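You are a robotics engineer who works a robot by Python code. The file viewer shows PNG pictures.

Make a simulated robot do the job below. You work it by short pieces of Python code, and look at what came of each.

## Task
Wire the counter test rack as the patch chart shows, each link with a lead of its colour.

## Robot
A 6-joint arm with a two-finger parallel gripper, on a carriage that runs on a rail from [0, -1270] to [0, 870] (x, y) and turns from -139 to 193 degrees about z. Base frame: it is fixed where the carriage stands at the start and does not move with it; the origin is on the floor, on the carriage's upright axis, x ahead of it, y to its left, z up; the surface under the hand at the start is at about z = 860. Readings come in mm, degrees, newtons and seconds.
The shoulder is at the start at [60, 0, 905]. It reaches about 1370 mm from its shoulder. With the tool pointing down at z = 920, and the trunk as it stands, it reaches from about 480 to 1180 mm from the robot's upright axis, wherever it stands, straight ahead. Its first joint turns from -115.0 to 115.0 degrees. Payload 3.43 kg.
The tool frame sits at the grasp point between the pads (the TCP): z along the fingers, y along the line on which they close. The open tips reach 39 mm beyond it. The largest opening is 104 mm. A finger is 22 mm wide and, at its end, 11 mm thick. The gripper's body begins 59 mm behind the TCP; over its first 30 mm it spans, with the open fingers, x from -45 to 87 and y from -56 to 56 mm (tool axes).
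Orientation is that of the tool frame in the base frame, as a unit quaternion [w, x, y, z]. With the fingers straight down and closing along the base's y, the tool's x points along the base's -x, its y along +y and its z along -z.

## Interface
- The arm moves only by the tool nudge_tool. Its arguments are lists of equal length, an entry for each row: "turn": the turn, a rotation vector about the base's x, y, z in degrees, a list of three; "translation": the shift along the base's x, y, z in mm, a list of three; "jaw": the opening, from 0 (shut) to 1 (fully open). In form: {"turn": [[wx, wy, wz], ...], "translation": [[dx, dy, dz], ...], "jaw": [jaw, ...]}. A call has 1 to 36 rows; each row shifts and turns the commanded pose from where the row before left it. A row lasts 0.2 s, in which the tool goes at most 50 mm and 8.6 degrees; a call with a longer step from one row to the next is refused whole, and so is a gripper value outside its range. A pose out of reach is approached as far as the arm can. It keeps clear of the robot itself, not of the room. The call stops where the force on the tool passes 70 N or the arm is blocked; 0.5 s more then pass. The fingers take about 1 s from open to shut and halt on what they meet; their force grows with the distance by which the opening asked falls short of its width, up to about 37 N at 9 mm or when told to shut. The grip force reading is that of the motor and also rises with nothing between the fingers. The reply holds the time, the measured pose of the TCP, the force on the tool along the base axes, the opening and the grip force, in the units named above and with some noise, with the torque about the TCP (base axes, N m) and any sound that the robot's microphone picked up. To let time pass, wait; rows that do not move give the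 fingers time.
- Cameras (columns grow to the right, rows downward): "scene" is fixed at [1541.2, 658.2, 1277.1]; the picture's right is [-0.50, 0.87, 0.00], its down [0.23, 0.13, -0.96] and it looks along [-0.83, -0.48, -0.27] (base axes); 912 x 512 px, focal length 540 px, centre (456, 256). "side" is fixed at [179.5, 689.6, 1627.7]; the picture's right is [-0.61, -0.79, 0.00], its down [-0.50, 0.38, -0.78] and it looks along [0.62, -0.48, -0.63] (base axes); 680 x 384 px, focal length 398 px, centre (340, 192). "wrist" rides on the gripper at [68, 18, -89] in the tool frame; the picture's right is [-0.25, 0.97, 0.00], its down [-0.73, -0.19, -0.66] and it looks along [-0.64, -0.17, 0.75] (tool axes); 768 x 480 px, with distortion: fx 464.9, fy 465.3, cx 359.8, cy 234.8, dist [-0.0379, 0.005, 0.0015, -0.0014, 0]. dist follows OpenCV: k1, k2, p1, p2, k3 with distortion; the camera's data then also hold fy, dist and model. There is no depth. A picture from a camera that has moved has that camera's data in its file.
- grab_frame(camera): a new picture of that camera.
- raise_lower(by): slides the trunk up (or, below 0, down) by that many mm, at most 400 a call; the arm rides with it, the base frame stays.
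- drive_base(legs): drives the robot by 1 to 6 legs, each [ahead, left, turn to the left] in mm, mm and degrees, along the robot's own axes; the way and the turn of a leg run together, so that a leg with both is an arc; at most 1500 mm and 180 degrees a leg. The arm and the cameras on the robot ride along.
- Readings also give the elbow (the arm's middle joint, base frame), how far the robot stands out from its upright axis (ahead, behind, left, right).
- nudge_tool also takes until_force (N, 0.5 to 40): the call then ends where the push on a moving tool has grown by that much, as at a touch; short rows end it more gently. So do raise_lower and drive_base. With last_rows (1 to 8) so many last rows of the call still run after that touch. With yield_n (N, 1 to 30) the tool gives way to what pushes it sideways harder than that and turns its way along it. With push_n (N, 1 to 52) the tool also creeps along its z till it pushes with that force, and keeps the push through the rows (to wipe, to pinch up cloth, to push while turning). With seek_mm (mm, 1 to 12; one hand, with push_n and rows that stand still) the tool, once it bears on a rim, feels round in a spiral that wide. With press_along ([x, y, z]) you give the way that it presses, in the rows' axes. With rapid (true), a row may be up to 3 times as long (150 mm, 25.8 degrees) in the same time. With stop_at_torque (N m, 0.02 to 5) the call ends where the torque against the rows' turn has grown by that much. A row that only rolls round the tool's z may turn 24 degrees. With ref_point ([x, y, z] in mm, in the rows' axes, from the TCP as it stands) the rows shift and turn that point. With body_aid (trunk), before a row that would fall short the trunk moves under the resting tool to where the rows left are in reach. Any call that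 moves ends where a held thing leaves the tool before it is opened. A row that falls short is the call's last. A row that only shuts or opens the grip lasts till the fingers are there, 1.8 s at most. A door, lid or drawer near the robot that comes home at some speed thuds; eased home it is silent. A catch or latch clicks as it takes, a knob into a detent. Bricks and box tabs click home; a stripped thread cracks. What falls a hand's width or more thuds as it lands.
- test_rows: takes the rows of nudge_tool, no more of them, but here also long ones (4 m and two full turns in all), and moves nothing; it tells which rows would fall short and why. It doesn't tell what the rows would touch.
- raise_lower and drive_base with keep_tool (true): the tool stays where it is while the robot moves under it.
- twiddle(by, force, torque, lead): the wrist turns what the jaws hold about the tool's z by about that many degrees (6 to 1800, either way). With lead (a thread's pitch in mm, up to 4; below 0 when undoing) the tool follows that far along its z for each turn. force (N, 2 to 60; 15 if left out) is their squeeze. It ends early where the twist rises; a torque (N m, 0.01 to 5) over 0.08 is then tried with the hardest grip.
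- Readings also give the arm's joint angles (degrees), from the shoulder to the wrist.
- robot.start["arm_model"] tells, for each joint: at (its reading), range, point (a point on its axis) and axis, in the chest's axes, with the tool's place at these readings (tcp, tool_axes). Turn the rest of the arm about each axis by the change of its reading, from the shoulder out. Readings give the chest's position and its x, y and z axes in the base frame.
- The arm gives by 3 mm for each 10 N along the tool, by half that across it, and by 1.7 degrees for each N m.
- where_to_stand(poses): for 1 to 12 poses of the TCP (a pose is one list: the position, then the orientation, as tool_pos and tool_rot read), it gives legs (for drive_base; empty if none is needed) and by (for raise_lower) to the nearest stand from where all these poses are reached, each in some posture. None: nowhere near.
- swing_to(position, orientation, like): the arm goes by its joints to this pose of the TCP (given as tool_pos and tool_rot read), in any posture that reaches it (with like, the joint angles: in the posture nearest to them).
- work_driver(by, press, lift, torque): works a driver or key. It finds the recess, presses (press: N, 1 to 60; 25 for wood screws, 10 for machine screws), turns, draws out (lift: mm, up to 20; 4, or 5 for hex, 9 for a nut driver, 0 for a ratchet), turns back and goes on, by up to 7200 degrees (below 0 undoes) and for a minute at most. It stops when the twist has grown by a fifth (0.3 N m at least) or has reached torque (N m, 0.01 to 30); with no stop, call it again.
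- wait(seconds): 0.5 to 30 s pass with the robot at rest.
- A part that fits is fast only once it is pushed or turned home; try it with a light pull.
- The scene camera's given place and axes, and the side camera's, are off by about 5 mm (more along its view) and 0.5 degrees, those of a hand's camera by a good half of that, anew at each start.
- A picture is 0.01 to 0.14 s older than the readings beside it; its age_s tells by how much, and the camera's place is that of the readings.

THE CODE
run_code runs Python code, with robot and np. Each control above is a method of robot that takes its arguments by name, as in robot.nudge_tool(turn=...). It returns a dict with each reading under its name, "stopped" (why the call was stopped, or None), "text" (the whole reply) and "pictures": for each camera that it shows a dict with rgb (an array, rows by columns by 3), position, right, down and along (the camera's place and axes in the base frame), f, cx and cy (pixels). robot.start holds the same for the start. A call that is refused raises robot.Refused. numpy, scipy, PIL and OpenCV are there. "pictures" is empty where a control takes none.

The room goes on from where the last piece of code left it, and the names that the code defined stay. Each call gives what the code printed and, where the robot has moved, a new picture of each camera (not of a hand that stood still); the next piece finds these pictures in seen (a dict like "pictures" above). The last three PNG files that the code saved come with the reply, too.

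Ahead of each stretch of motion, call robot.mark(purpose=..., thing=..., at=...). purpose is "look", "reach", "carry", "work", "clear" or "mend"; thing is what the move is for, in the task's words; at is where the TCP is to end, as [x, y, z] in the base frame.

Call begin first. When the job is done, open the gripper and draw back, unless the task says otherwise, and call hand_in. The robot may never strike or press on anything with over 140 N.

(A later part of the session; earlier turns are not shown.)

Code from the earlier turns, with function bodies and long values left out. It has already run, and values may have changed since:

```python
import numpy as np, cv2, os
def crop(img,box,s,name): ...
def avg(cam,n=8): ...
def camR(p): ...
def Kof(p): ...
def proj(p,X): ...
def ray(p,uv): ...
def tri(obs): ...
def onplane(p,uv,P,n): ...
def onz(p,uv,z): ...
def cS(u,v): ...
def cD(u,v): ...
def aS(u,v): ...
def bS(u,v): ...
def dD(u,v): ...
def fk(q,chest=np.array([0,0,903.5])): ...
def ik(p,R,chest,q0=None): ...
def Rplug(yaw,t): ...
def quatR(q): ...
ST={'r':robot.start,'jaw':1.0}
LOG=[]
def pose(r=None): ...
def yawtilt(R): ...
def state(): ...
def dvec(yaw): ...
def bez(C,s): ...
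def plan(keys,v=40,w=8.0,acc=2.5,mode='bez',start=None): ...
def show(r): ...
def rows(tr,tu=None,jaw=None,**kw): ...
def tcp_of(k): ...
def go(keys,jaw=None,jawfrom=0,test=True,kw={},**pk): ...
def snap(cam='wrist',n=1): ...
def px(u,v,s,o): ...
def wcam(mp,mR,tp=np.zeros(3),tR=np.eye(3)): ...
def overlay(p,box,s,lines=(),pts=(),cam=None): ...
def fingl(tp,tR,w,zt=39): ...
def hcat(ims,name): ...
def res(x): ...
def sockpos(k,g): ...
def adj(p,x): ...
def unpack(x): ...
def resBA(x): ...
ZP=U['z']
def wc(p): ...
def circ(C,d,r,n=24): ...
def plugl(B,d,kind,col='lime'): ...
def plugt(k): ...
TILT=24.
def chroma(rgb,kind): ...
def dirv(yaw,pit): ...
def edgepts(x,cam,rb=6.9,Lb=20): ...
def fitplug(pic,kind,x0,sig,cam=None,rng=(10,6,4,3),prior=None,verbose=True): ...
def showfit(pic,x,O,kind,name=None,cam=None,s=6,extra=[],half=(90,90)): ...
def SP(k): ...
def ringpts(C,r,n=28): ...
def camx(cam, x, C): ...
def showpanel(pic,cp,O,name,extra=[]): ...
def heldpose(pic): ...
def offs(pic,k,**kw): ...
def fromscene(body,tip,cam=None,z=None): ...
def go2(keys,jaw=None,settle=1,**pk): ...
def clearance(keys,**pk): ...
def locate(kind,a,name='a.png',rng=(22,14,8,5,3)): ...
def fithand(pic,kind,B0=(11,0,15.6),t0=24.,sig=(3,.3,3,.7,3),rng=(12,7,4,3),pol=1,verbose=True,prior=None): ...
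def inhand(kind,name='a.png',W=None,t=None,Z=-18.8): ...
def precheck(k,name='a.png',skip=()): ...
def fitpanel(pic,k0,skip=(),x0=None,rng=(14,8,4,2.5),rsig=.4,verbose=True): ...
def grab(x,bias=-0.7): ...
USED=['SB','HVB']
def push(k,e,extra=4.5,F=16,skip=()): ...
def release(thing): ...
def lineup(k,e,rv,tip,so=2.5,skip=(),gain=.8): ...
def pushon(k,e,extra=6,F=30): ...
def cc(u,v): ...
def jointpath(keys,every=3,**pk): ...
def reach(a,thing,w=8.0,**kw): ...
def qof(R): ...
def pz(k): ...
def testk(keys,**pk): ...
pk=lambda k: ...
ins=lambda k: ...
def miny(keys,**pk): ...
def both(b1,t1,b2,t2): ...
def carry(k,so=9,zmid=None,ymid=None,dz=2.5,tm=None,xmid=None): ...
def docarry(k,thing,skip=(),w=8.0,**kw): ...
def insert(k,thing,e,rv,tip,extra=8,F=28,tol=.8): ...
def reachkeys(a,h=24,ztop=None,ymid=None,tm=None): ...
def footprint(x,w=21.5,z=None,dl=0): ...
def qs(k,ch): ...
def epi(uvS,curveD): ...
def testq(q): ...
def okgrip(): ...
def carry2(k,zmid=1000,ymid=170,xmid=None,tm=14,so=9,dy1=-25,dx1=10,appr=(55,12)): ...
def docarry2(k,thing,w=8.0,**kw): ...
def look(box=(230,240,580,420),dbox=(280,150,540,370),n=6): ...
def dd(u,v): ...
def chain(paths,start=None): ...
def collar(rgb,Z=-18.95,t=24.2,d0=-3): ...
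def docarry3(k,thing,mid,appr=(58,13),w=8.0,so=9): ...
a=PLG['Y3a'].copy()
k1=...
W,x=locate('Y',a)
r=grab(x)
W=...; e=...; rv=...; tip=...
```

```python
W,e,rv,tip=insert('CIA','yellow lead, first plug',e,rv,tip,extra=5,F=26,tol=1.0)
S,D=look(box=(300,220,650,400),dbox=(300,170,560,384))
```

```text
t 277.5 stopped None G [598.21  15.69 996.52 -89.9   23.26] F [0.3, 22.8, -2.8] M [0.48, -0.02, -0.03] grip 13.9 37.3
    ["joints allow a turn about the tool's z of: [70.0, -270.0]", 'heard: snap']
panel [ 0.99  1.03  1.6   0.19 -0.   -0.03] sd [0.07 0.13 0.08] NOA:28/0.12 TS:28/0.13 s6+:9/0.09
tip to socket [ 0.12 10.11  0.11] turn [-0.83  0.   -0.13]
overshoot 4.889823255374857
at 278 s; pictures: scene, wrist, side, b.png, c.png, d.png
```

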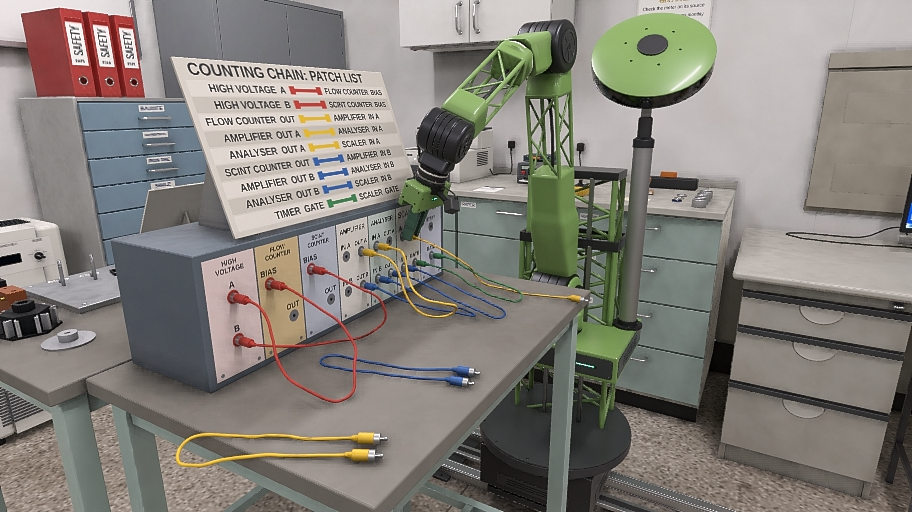

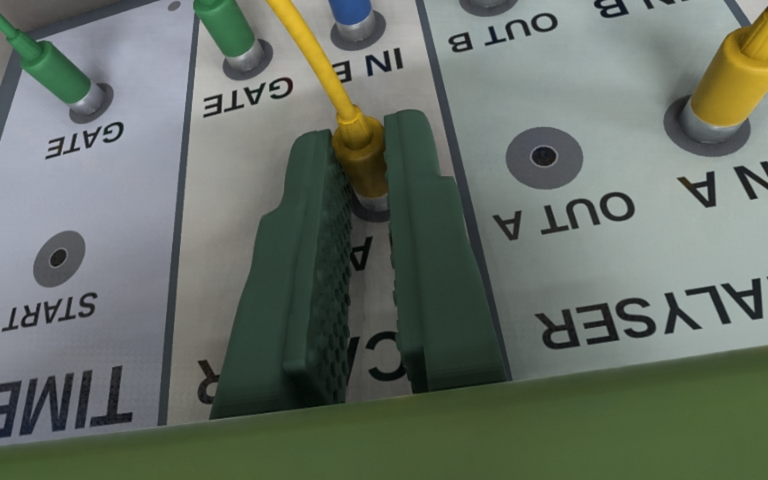

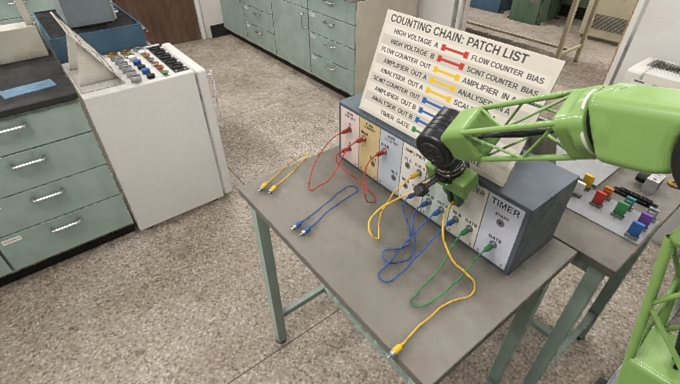

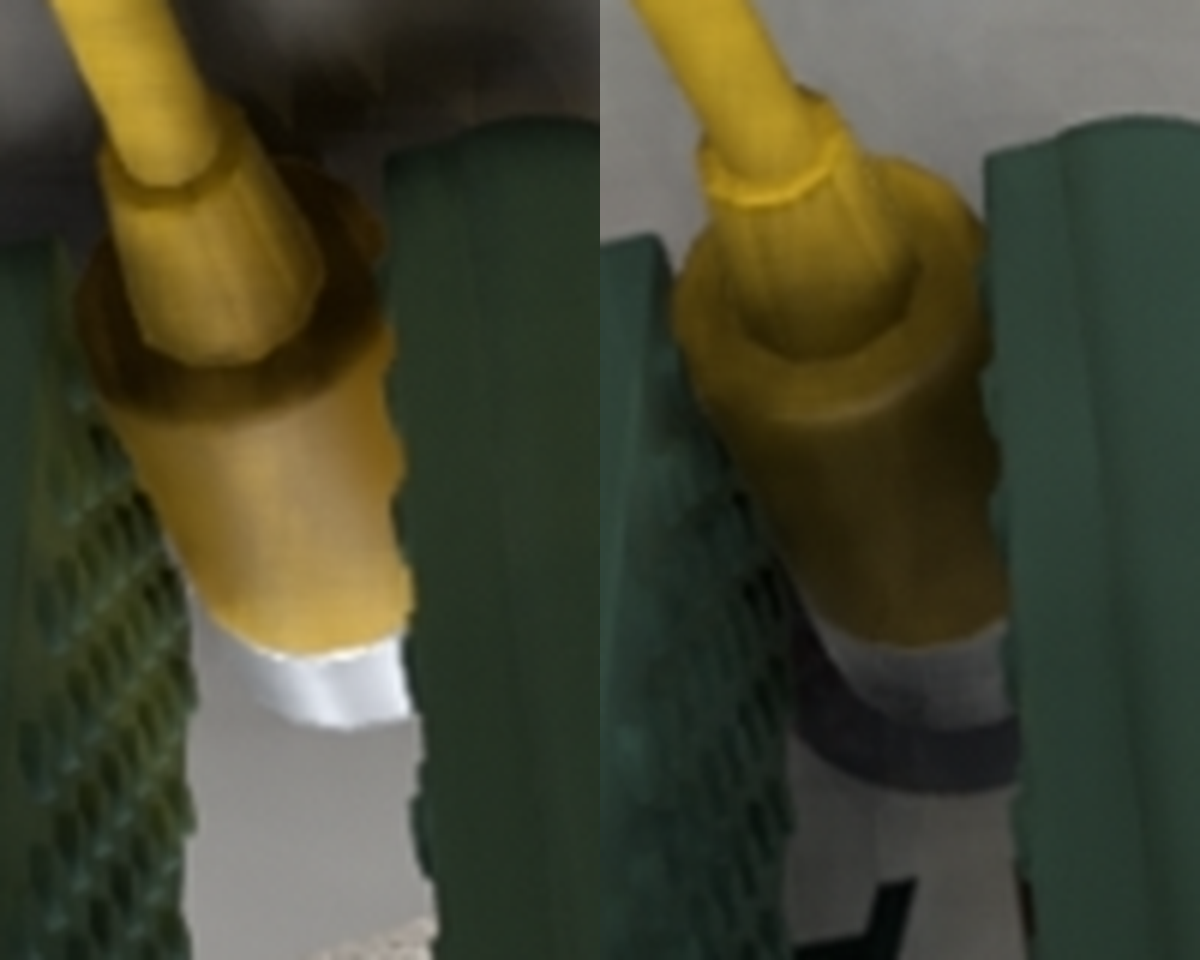

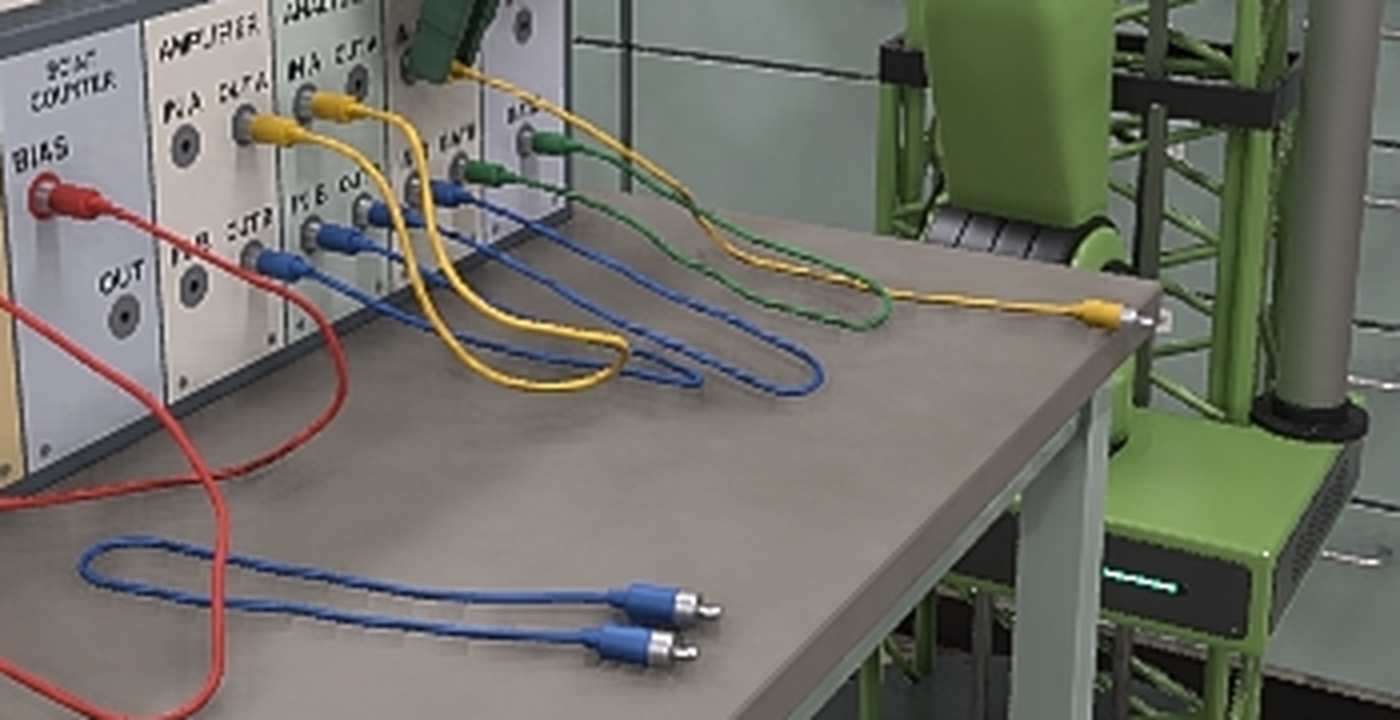

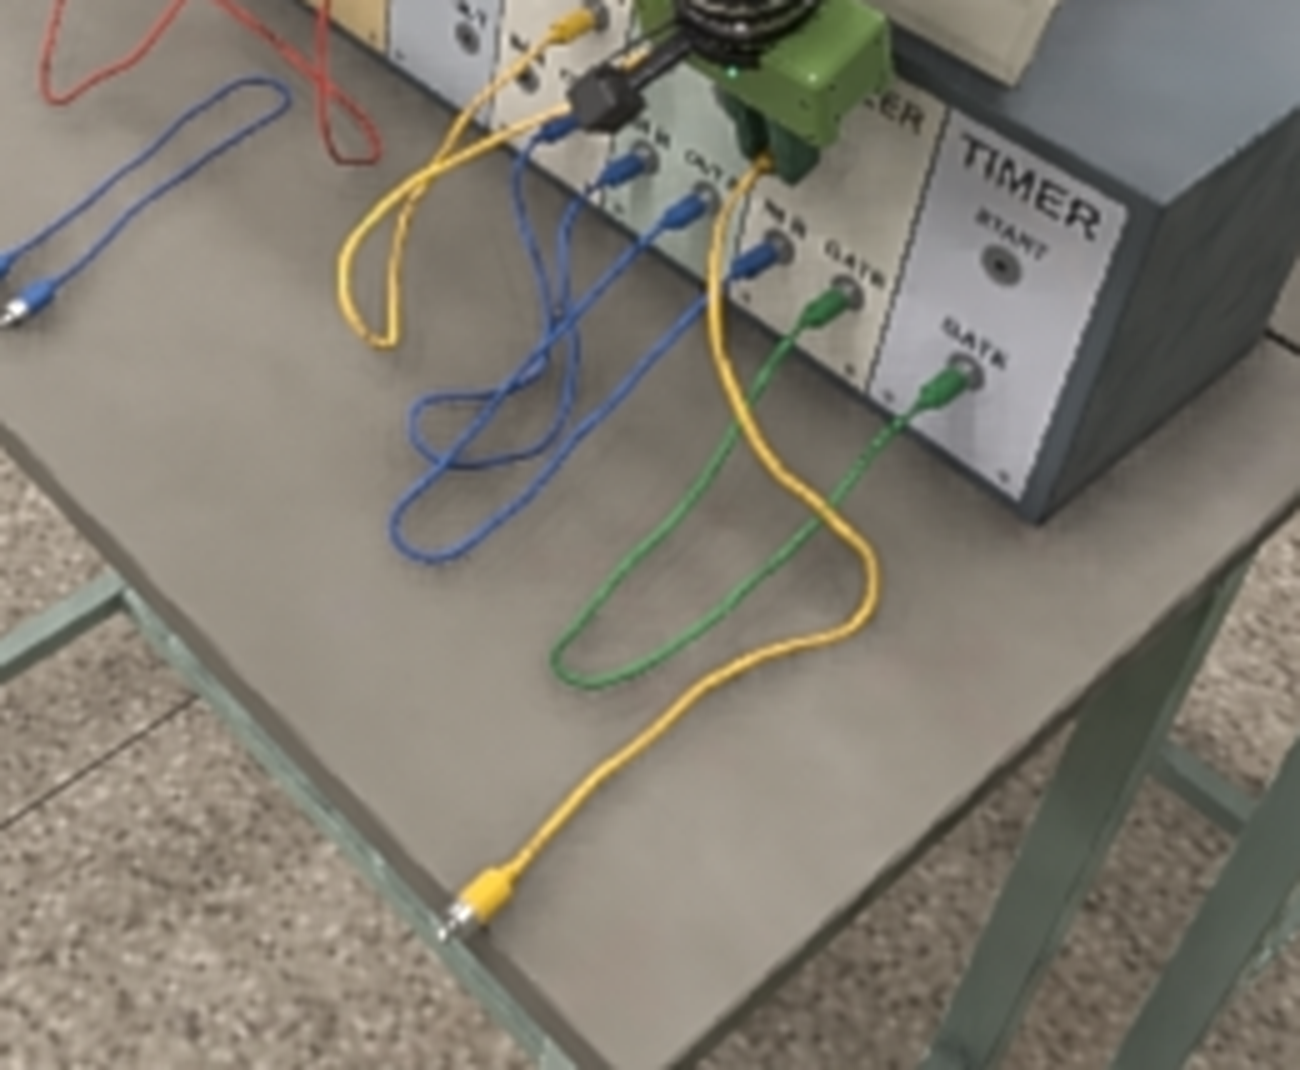

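```python
USED.append('CIA'); r=release('yellow lead, first plug'); S,D=look(box=(300,220,650,400),dbox=(300,170,560,384))
a=both((1382,232),(1436,243),(588,993),(543,1038)); print(a)
g=state(); e_=reachkeys(a)[-1]
k1=[np.r_[g[0],g[1]+20,g[2]+55,g[3],24],np.r_[595,145,1060,-70,12],np.r_[520,250,1030,70,12],np.r_[e_[0]+5,e_[1]-10,950,a[2],24],e_]
print(miny(k1).round(0)); print(testk(k1)[:300]); jointpath(k1)
k2=[[e_[0],e_[1],866,a[2],24]]
print(chain([k1,k2])[0][:300])
hcat([overlay(S,(555,280,605,315),14),overlay(D,(375,330,425,365),14)],'a.png')
```

```text
t 278.6 stopped None G [600.17  13.97 995.18 -90.38  23.92] F [-0.1, 0.6, 0.0] M [0.03, 0.02, 0.02] grip 21.9 0.0
    ["joints allow a turn about the tool's z of: [70.0, -270.0]"]
[445.62 322.36  85.66] [450.82 322.36  95.77] z 867.0 [0.08, 0.09]
[448.22 322.36  92.23]
[ -9.  -6.   9.  29.  42.  53.  64.  72.  79.  87.  96. 105. 108. 111. 113. 116. 119. 121. 124. 126. 129. 133. 136. 141. 146. 153. 157. 159.]
would fall short: row 27 (row 27: the arm would meet the robot's body; short by 4.0 mm and 0.0 degrees; the last pose is in reach with the trunk moved by 650.0 mm; with body_aid the robot looks for a place from which the rows are in reach)
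0 [600.  14. 995.] -90.0 [  6.   6. 114. -28.  60.  99.] 0.0 wrist [ 600.   97. 1209.]
3 [ 595.   56. 1030.] -80.0 [  2.   4. 113. -24.  61.  89.] 0.0 wrist [ 582.  129. 1248.]
6 [ 583.  103. 1038.] -57.0 [ -1.   0. 115. -19.  56.  67.] 0.0 wrist [ 548.  156. 1259.]
9 [ 569.  140. 1036.] -33.0 [ -3.  -2. 117. -13.  51.  43.] 0.0 wrist [ 520.  172. 1258.]
12 [ 553.  173. 1029.] -10.0 [ -4.  -3. 120.  -6.  47.  18.] 0.0 wrist [ 499.  183. 1252.]
15 [ 536.  203. 1018.] 13.0 [ -6.  -4. 122.   3.  46.  -9.] 0.0 wrist [ 482.  191. 1241.]
18 [ 517.  233. 1003.] 36.0 [ -7.  -5. 125.  12.  45. -37.] 0.0 wrist [ 470.  199. 1225.]
21 [495. 263. 981.] 59.0 [ -8.  -4. 127.  20.  46. -64.] 0.0 wrist [ 462.  208. 1202.]
24 [468. 295. 944.] 82.0 [-10.  -2. 131.  28.  48. -91.] 0.0 wrist [ 458.  221. 1161.]
27 [448. 317. 890.] 92.0 [ -12.    1.  137.   35.   44. -107.] 0.0 wrist [ 452.  234. 1104.]
would fall short: row 15, 16, 17 (row 15: the arm would meet the robot's body; short by 6.0 mm and 0.0 degrees; the last pose is in reach with the trunk moved by 650.0 mm; with body_aid the robot looks for a place from which the rows are in reach)
at 279 s; pictures: scene, wrist, side, c.png, d.png, a.png
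```

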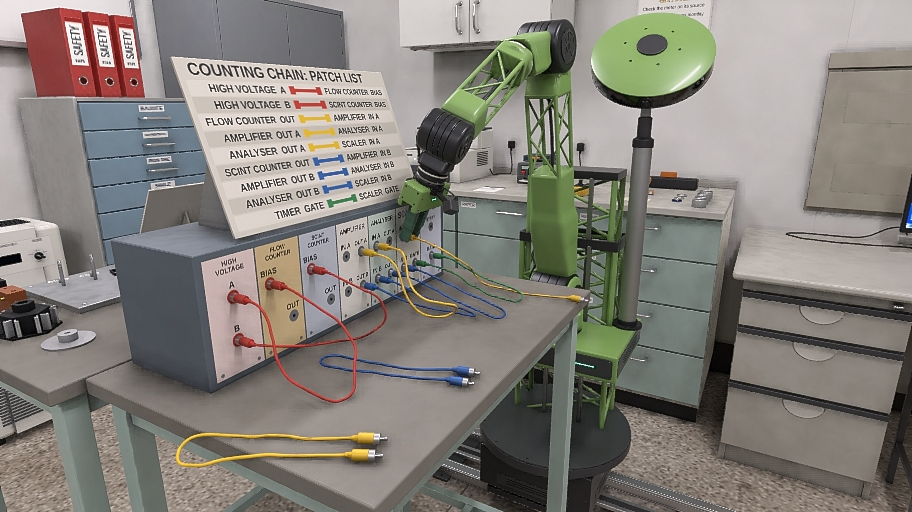

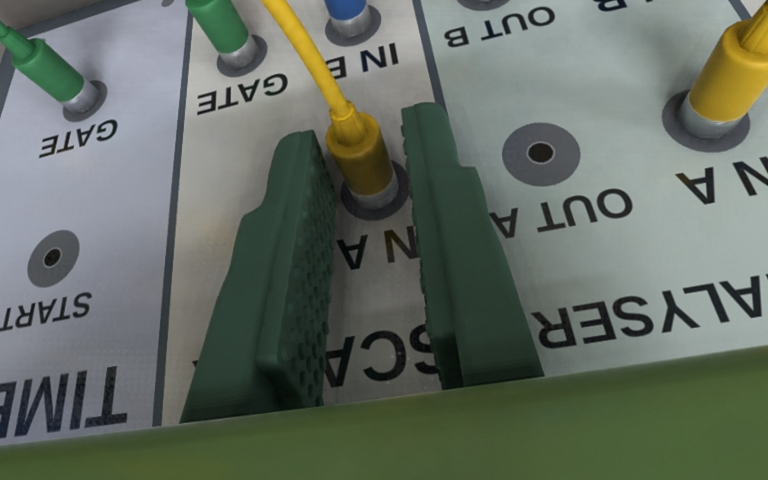

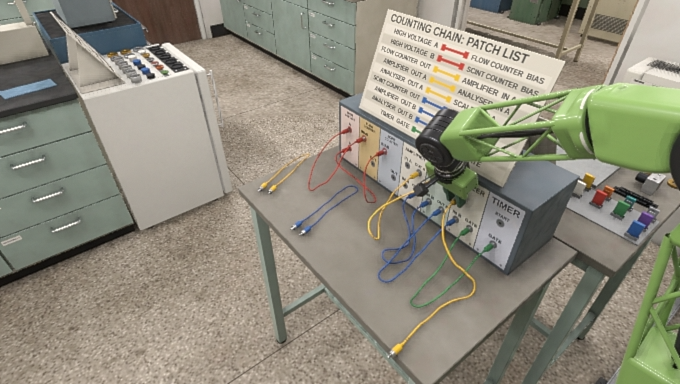

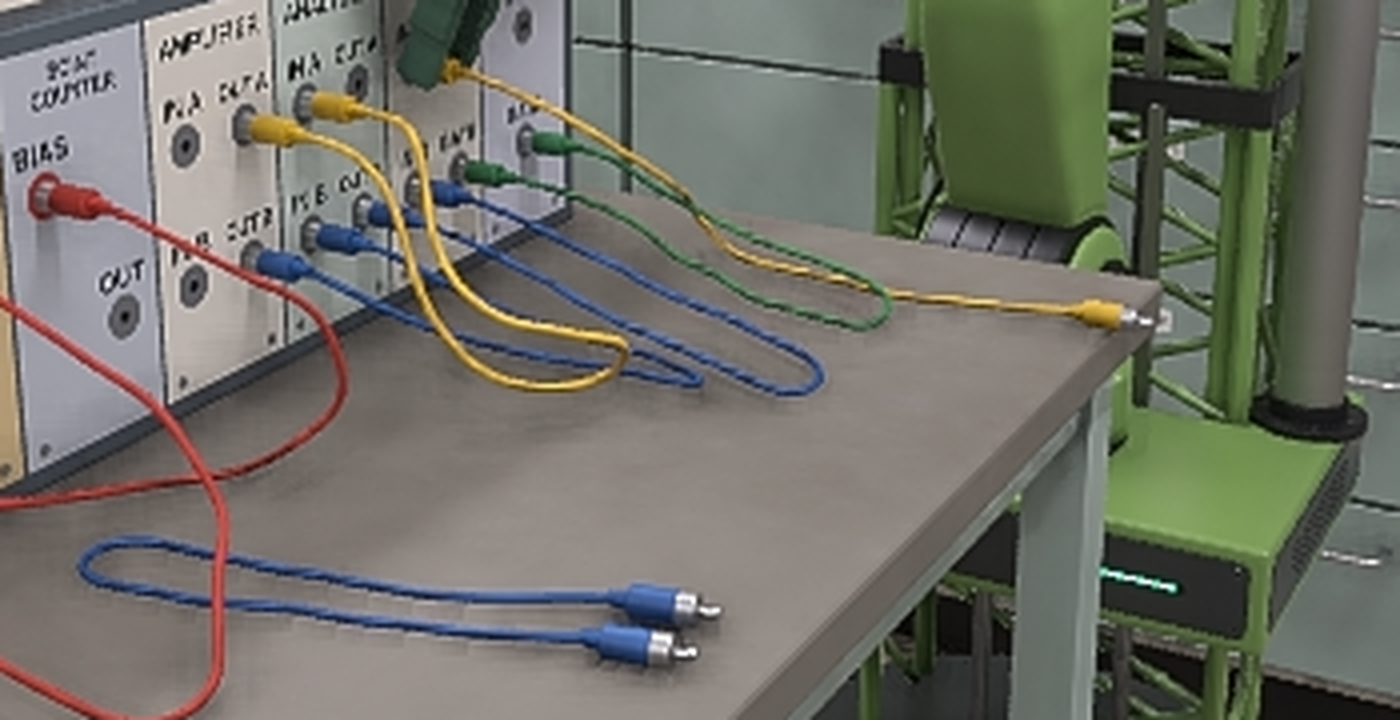

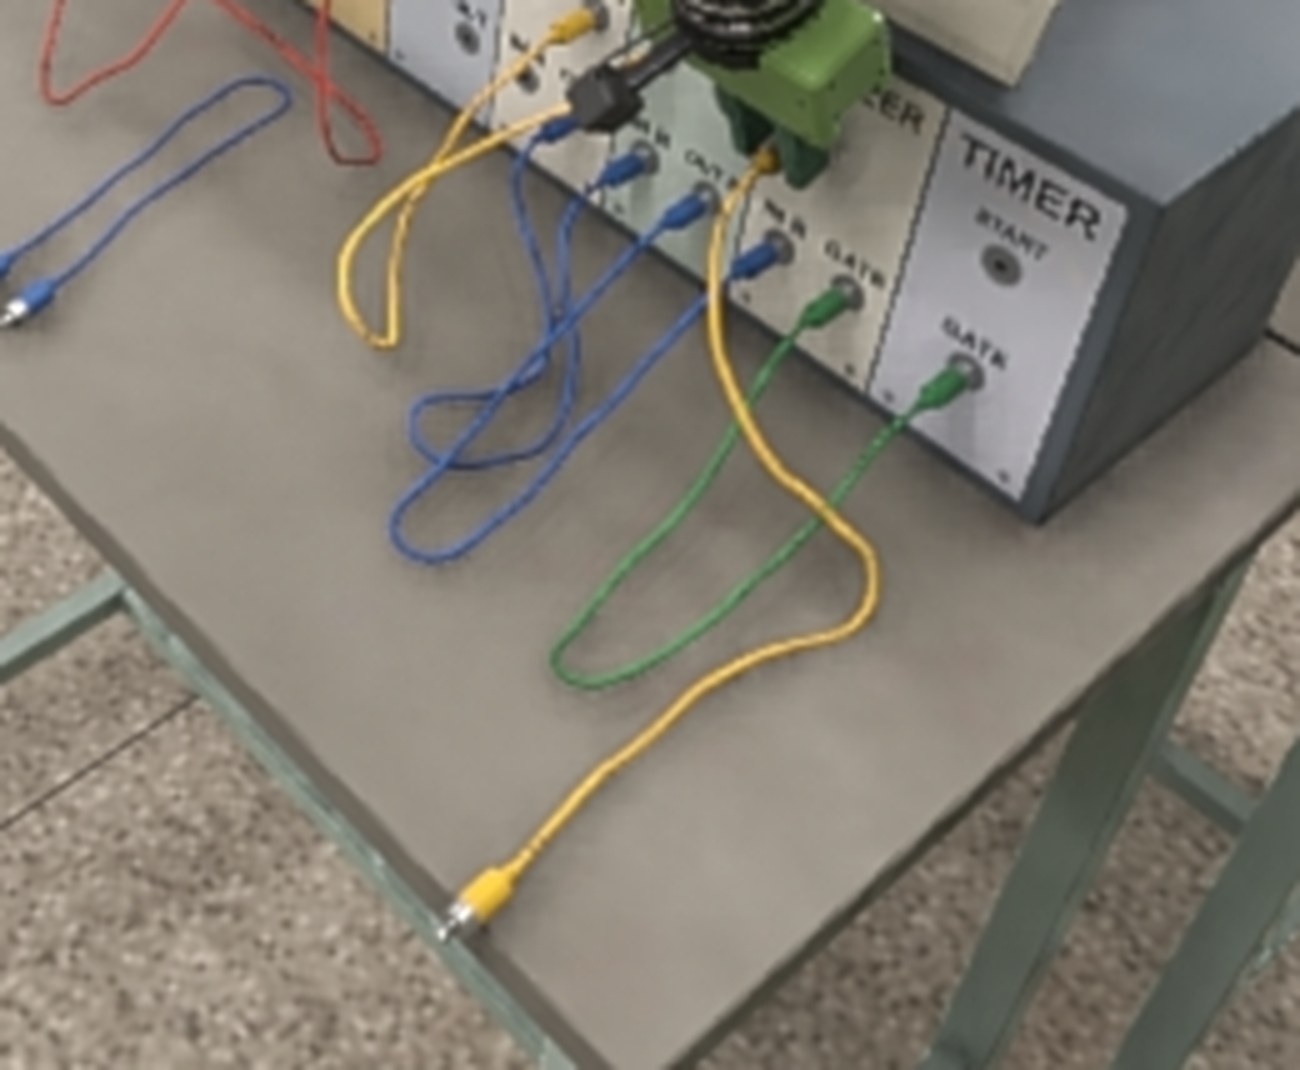

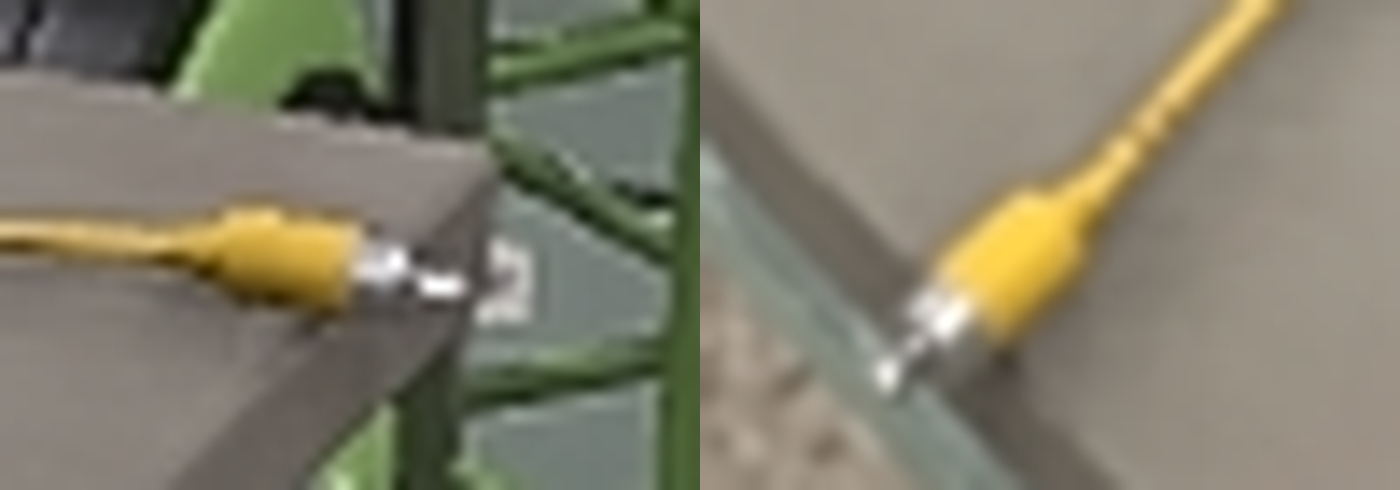

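```python
sh=np.array([0,40,0,0,0.])
k1=[np.r_[g[0],g[1]+20,g[2]+55,g[3],24],np.r_[595,145,1060,-70,12],np.r_[520,235,1030,70,12],np.r_[e_[0]+5,e_[1]-46,950,a[2],24],e_-sh+[0,0,2,0,0]]
robot.mark(purpose='reach',thing='yellow lead, second plug',at=tcp_of([a[0],a[1],ZP,a[2],TILT]))
r=go2(k1,settle=0); assert r is not None
r=robot.drive_base(legs=[[0,40,0]]); ST['r']=r; LOG.append(r); show(r); print(r['text'])
W,x=locate('Y',a)
overlay(W,(250,0,520,260),4,footprint(x),cam=wc(W)).save('b.png')
```

```text
27 rows; test: every row is in reach
t 284.3 stopped None G [444.01 276.23 894.46  92.35  24.24] F [0.8, 0.4, -0.5] M [0.0, 0.0, -0.01] grip 21.9 0.1
    ["joints allow a turn about the tool's z of: [280.0, -60.0]"]
t 285.4 stopped None G [444.44 316.51 894.97  92.33  24.15] F [0.5, 0.4, 0.4] M [-0.03, 0.02, -0.03] grip 21.9 0.1
time: 285.4
tool_pos: [444.2, 319.7, 913.5]
tool_rot: [-0.147, 0.706, -0.677, -0.149]
wrist_force: [0.5, 0.4, 0.4]
moment: [-0.03, 0.02, -0.03]
grip_width: 21.9
grip_force: 0.1
joint angles: [-6.0, -0.3, 0.0, 137.6, 34.4, 46.2, -111.0]
elbow: [103.5, 193.2, 1412.4]
trunk travel left (down, up): [-339.0, 651.0]
robot x, y, heading: [1.2, 187.3, 0.3]
stands out: [517.0, 275.0, 912.0, 1689.0]
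chest position: [0.9, 188.6, 725.1]
chest axes: [[1.0, 0.0057, 0.0], [-0.0057, 1.0, 0.0], [0.0, 0.0, 1.0]]
fit [453.21 322.89 868.12  93.77   1.55] sd [0.1  0.46 0.41 0.29 0.36] n 52 of 52 med res 0.21
at 285 s; pictures: scene, wrist, side, a.png, b.png
```

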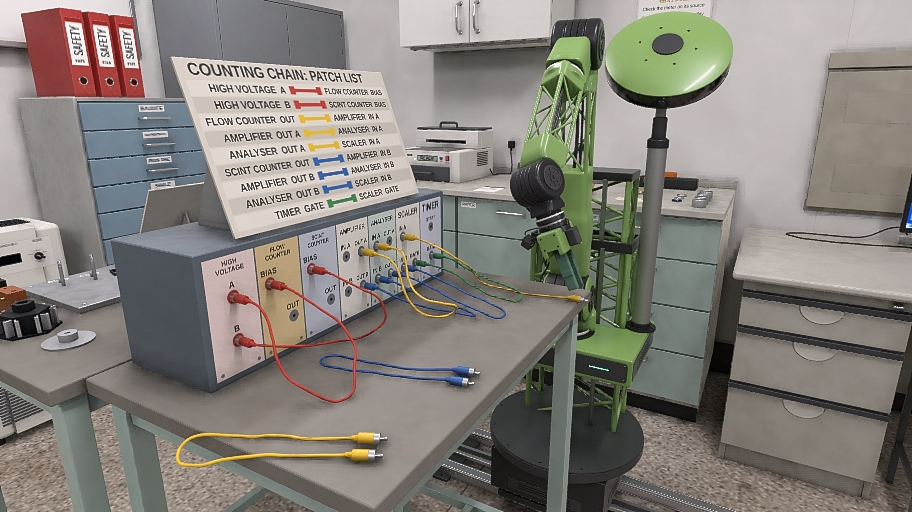

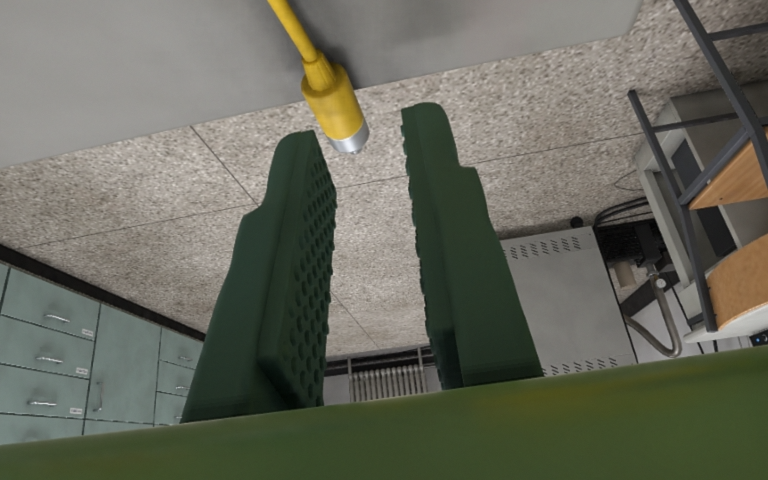

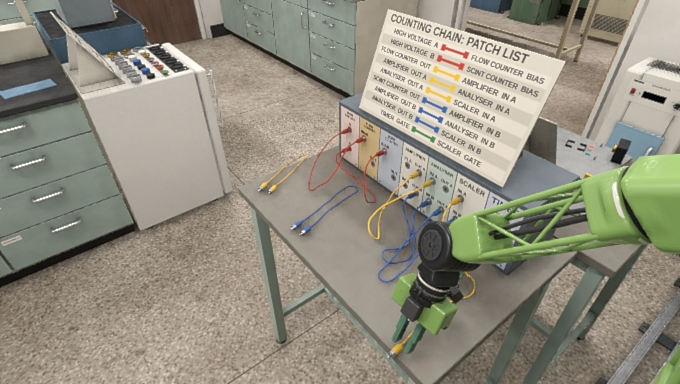

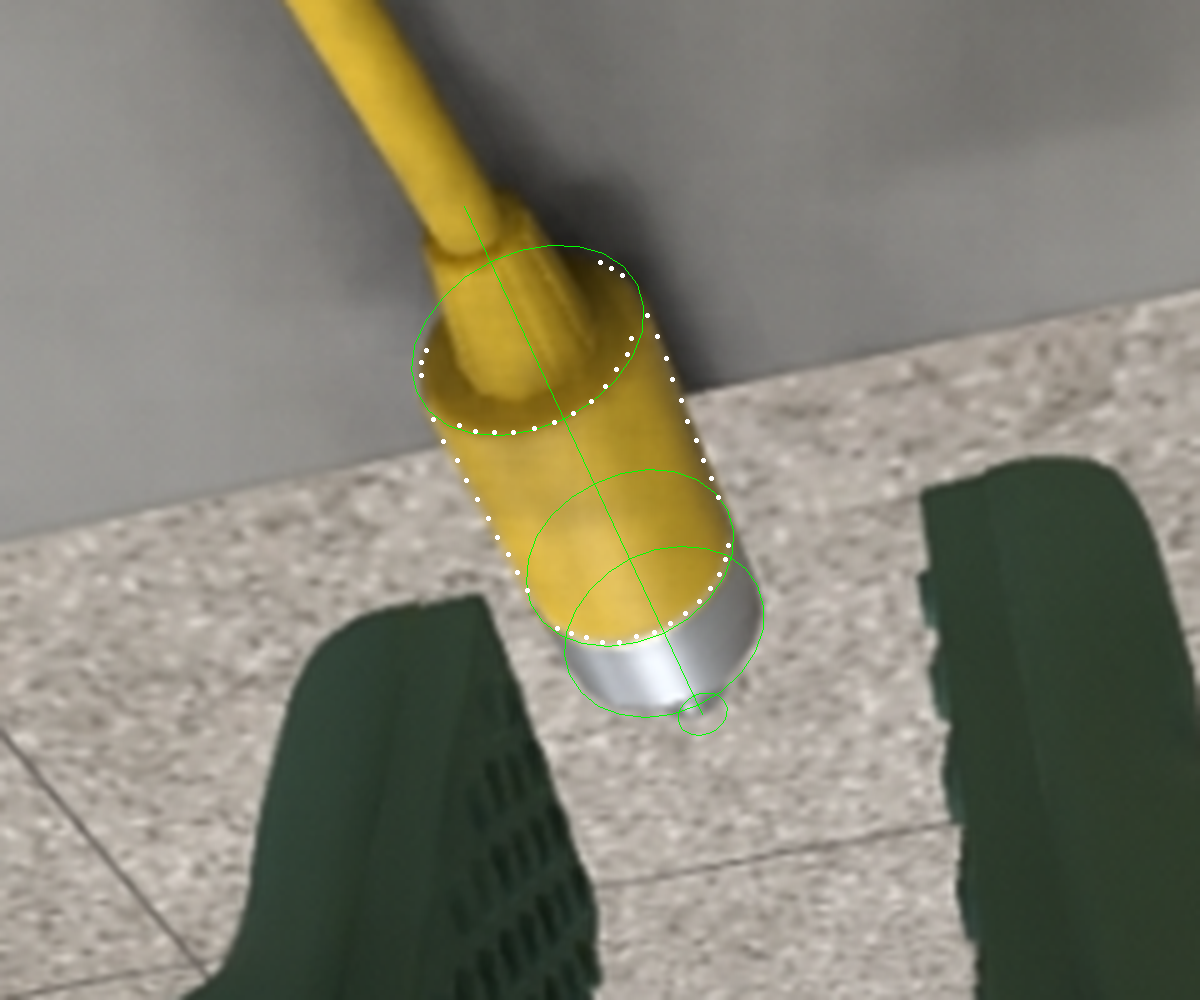

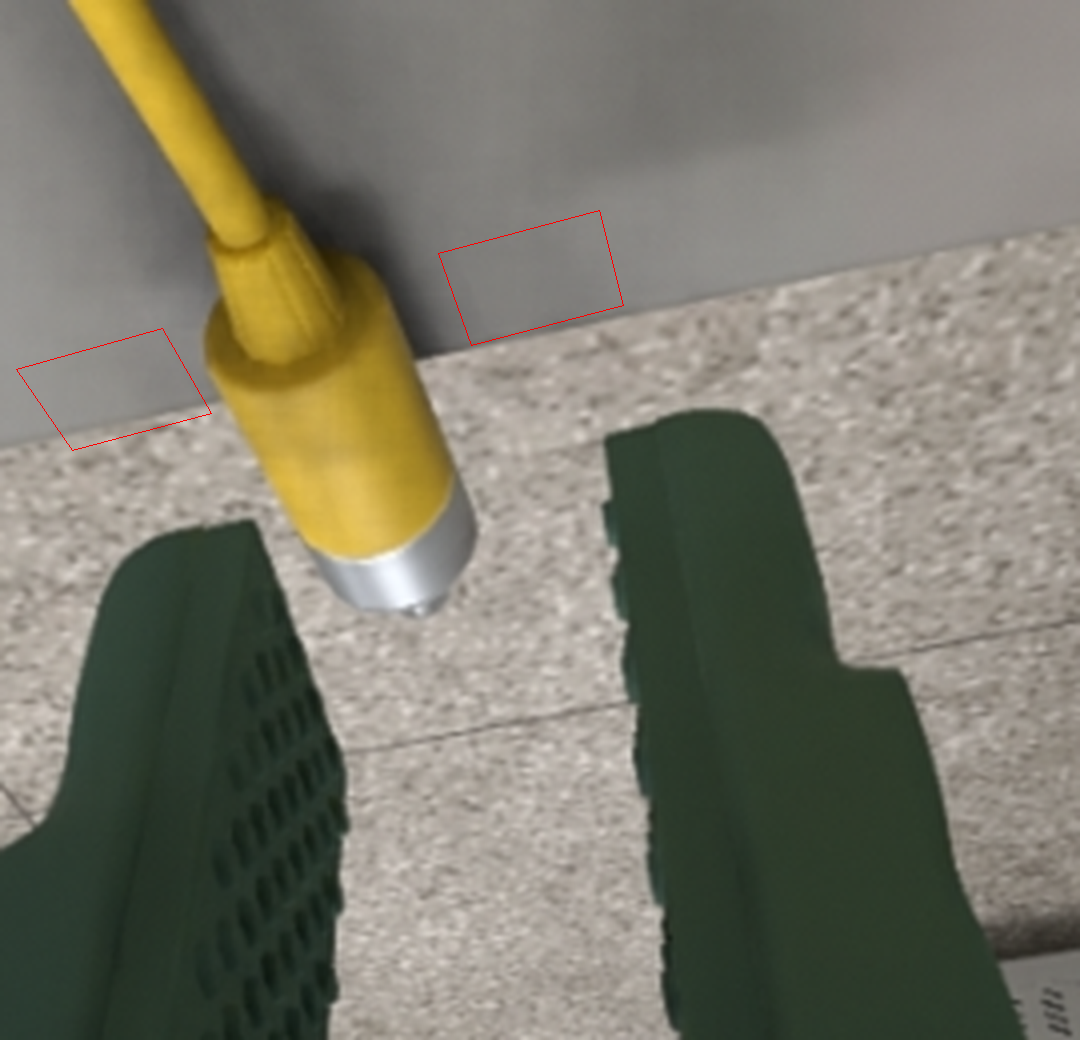

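```python
r=grab(x,bias=-0.3); W=inhand('Y'); print(okgrip(), collar(W['rgb']))
```

```text
t 288.8 stopped None G [453.16 323.53 869.38  93.59  23.93] F [-0.4, -0.2, 2.0] M [-0.01, 0.0, -0.03] grip 14.1 37.2
    ["joints allow a turn about the tool's z of: [280.0, -50.0]", 'a touch in row 9; it went on from row 12']
hand fit: lat -0.12 d -5.24 Z -18.60 yaw 0.43 t 24.86 sd [0.14 0.62 0.62 0.43 1.09] n 25 res 0.44
hand fit: lat -0.10 d -4.80 Z -18.75 yaw 0.03 t 24.19 sd [0.08 0.39 0.28 0.26 0.37] n 25 res 0.77
[11.83  0.05 15.26] 24.19 -4.6
True (np.float64(-4.820000000000068), np.float64(72.66509385256909))
at 289 s; pictures: scene, wrist, side, a.png
```

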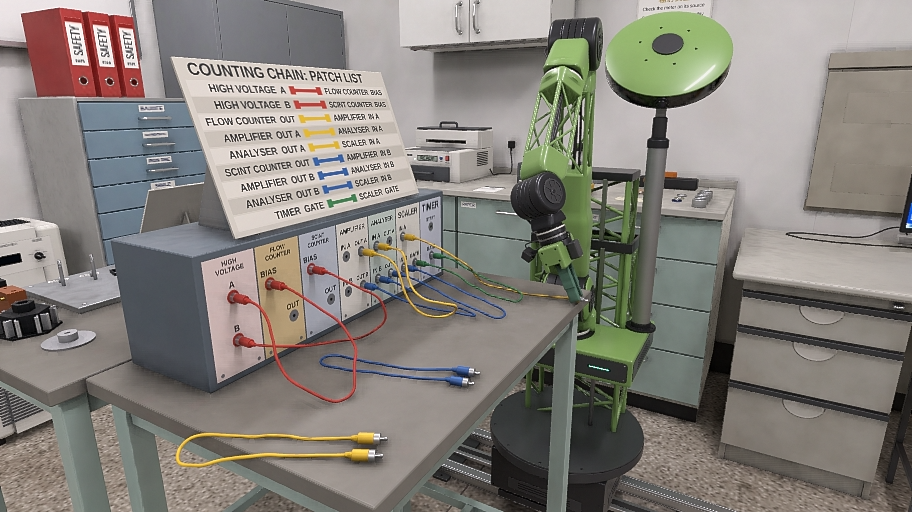

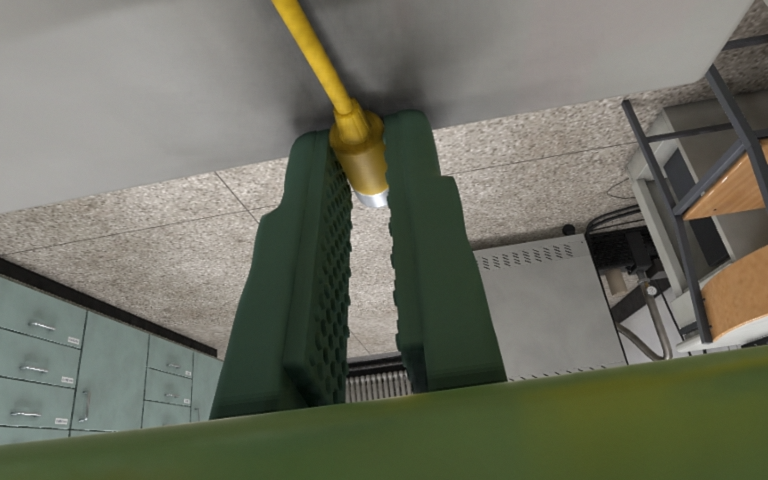

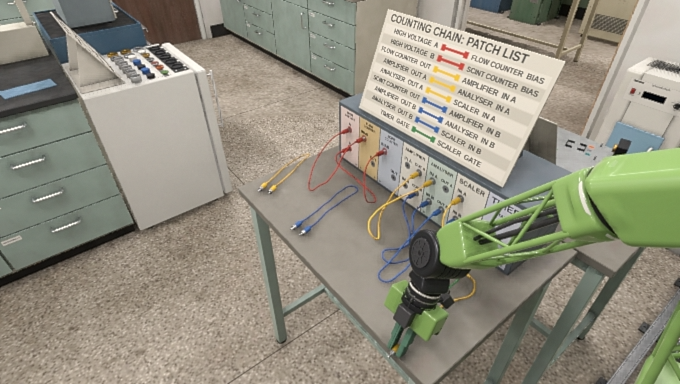

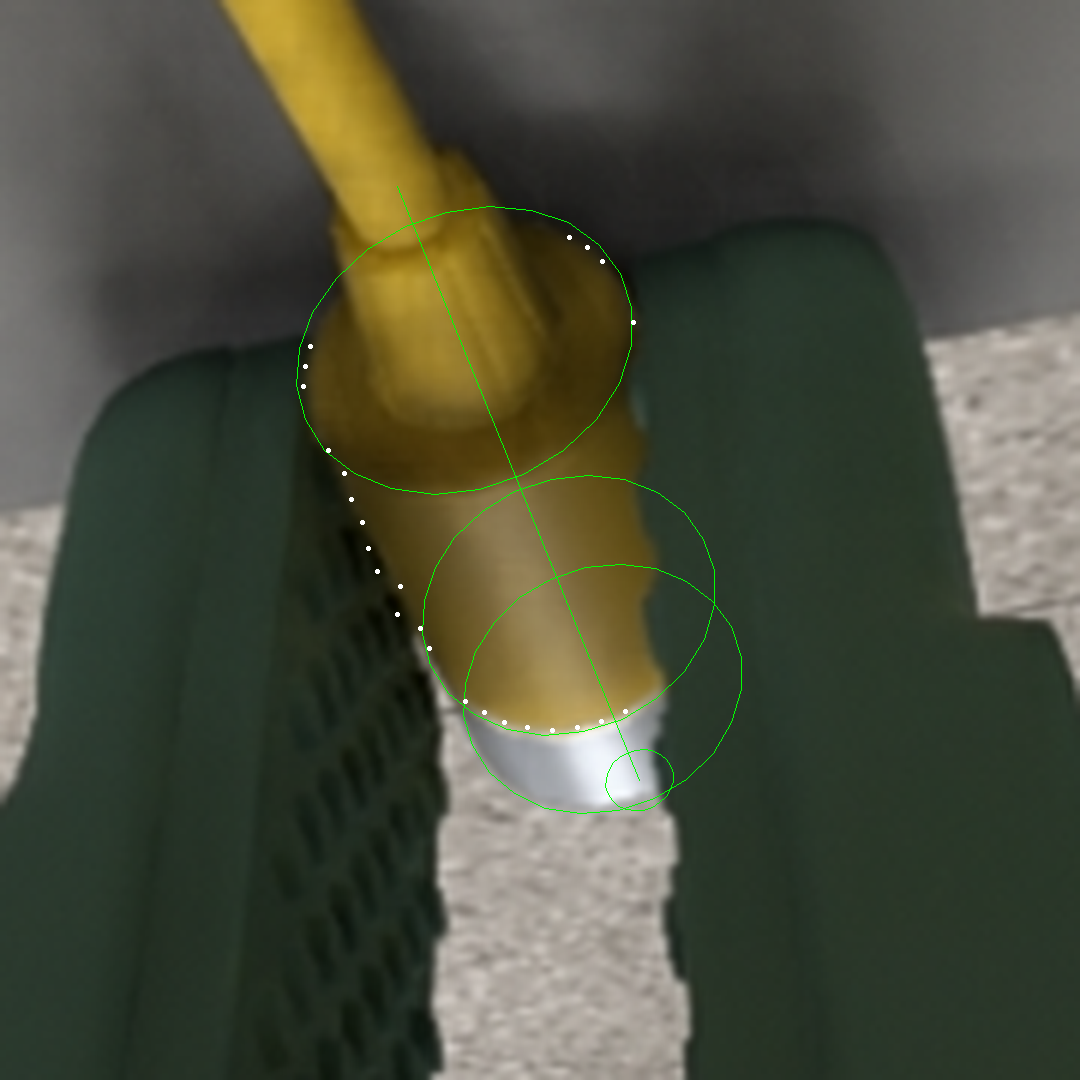

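```python
g=state(); e_=carry('NOA')[-1]
ks=[np.r_[480,290,970,90,24],np.r_[620,235,1055,5,12],e_+[0,58,20,0,0],e_]
print(testk(ks)[:300]); jointpath(ks)
```

```text
every row is in reach
0 [453. 324. 869.] 94.0 [  -7.    2.  139.   36.   43. -114.] 0.0 wrist [ 459.  240. 1084.]
3 [479. 302. 923.] 83.0 [  -5.   -1.  133.   31.   47. -100.] 0.0 wrist [ 470.  223. 1138.]
6 [515. 274. 964.] 60.0 [ -3.  -2. 128.  25.  45. -74.] 0.0 wrist [ 479.  210. 1182.]
9 [545. 247. 988.] 37.0 [ -2.  -2. 125.  17.  42. -46.] 0.0 wrist [ 490.  206. 1207.]
12 [ 571.  220. 1003.] 14.0 [ -2.  -2. 122.   6.  41. -16.] 0.0 wrist [ 506.  204. 1223.]
15 [ 593.  191. 1013.] -9.0 [ -2.  -0. 119.  -5.  42.  14.] 0.0 wrist [ 527.  201. 1233.]
18 [ 612.  159. 1017.] -32.0 [ -1.   2. 117. -15.  46.  42.] 0.0 wrist [ 553.  195. 1236.]
21 [ 628.  122. 1017.] -55.0 [  1.   4. 114. -22.  51.  66.] 0.0 wrist [ 586.  182. 1235.]
24 [ 641.   77. 1010.] -78.0 [  3.   8. 111. -26.  58.  88.] 0.0 wrist [ 624.  155. 1225.]
27 [646.  31. 997.] -90.0 [  7.  10. 109. -28.  60.  97.] 0.0 wrist [ 646.  115. 1210.]
at 289 s; pictures: scene, wrist, side
```

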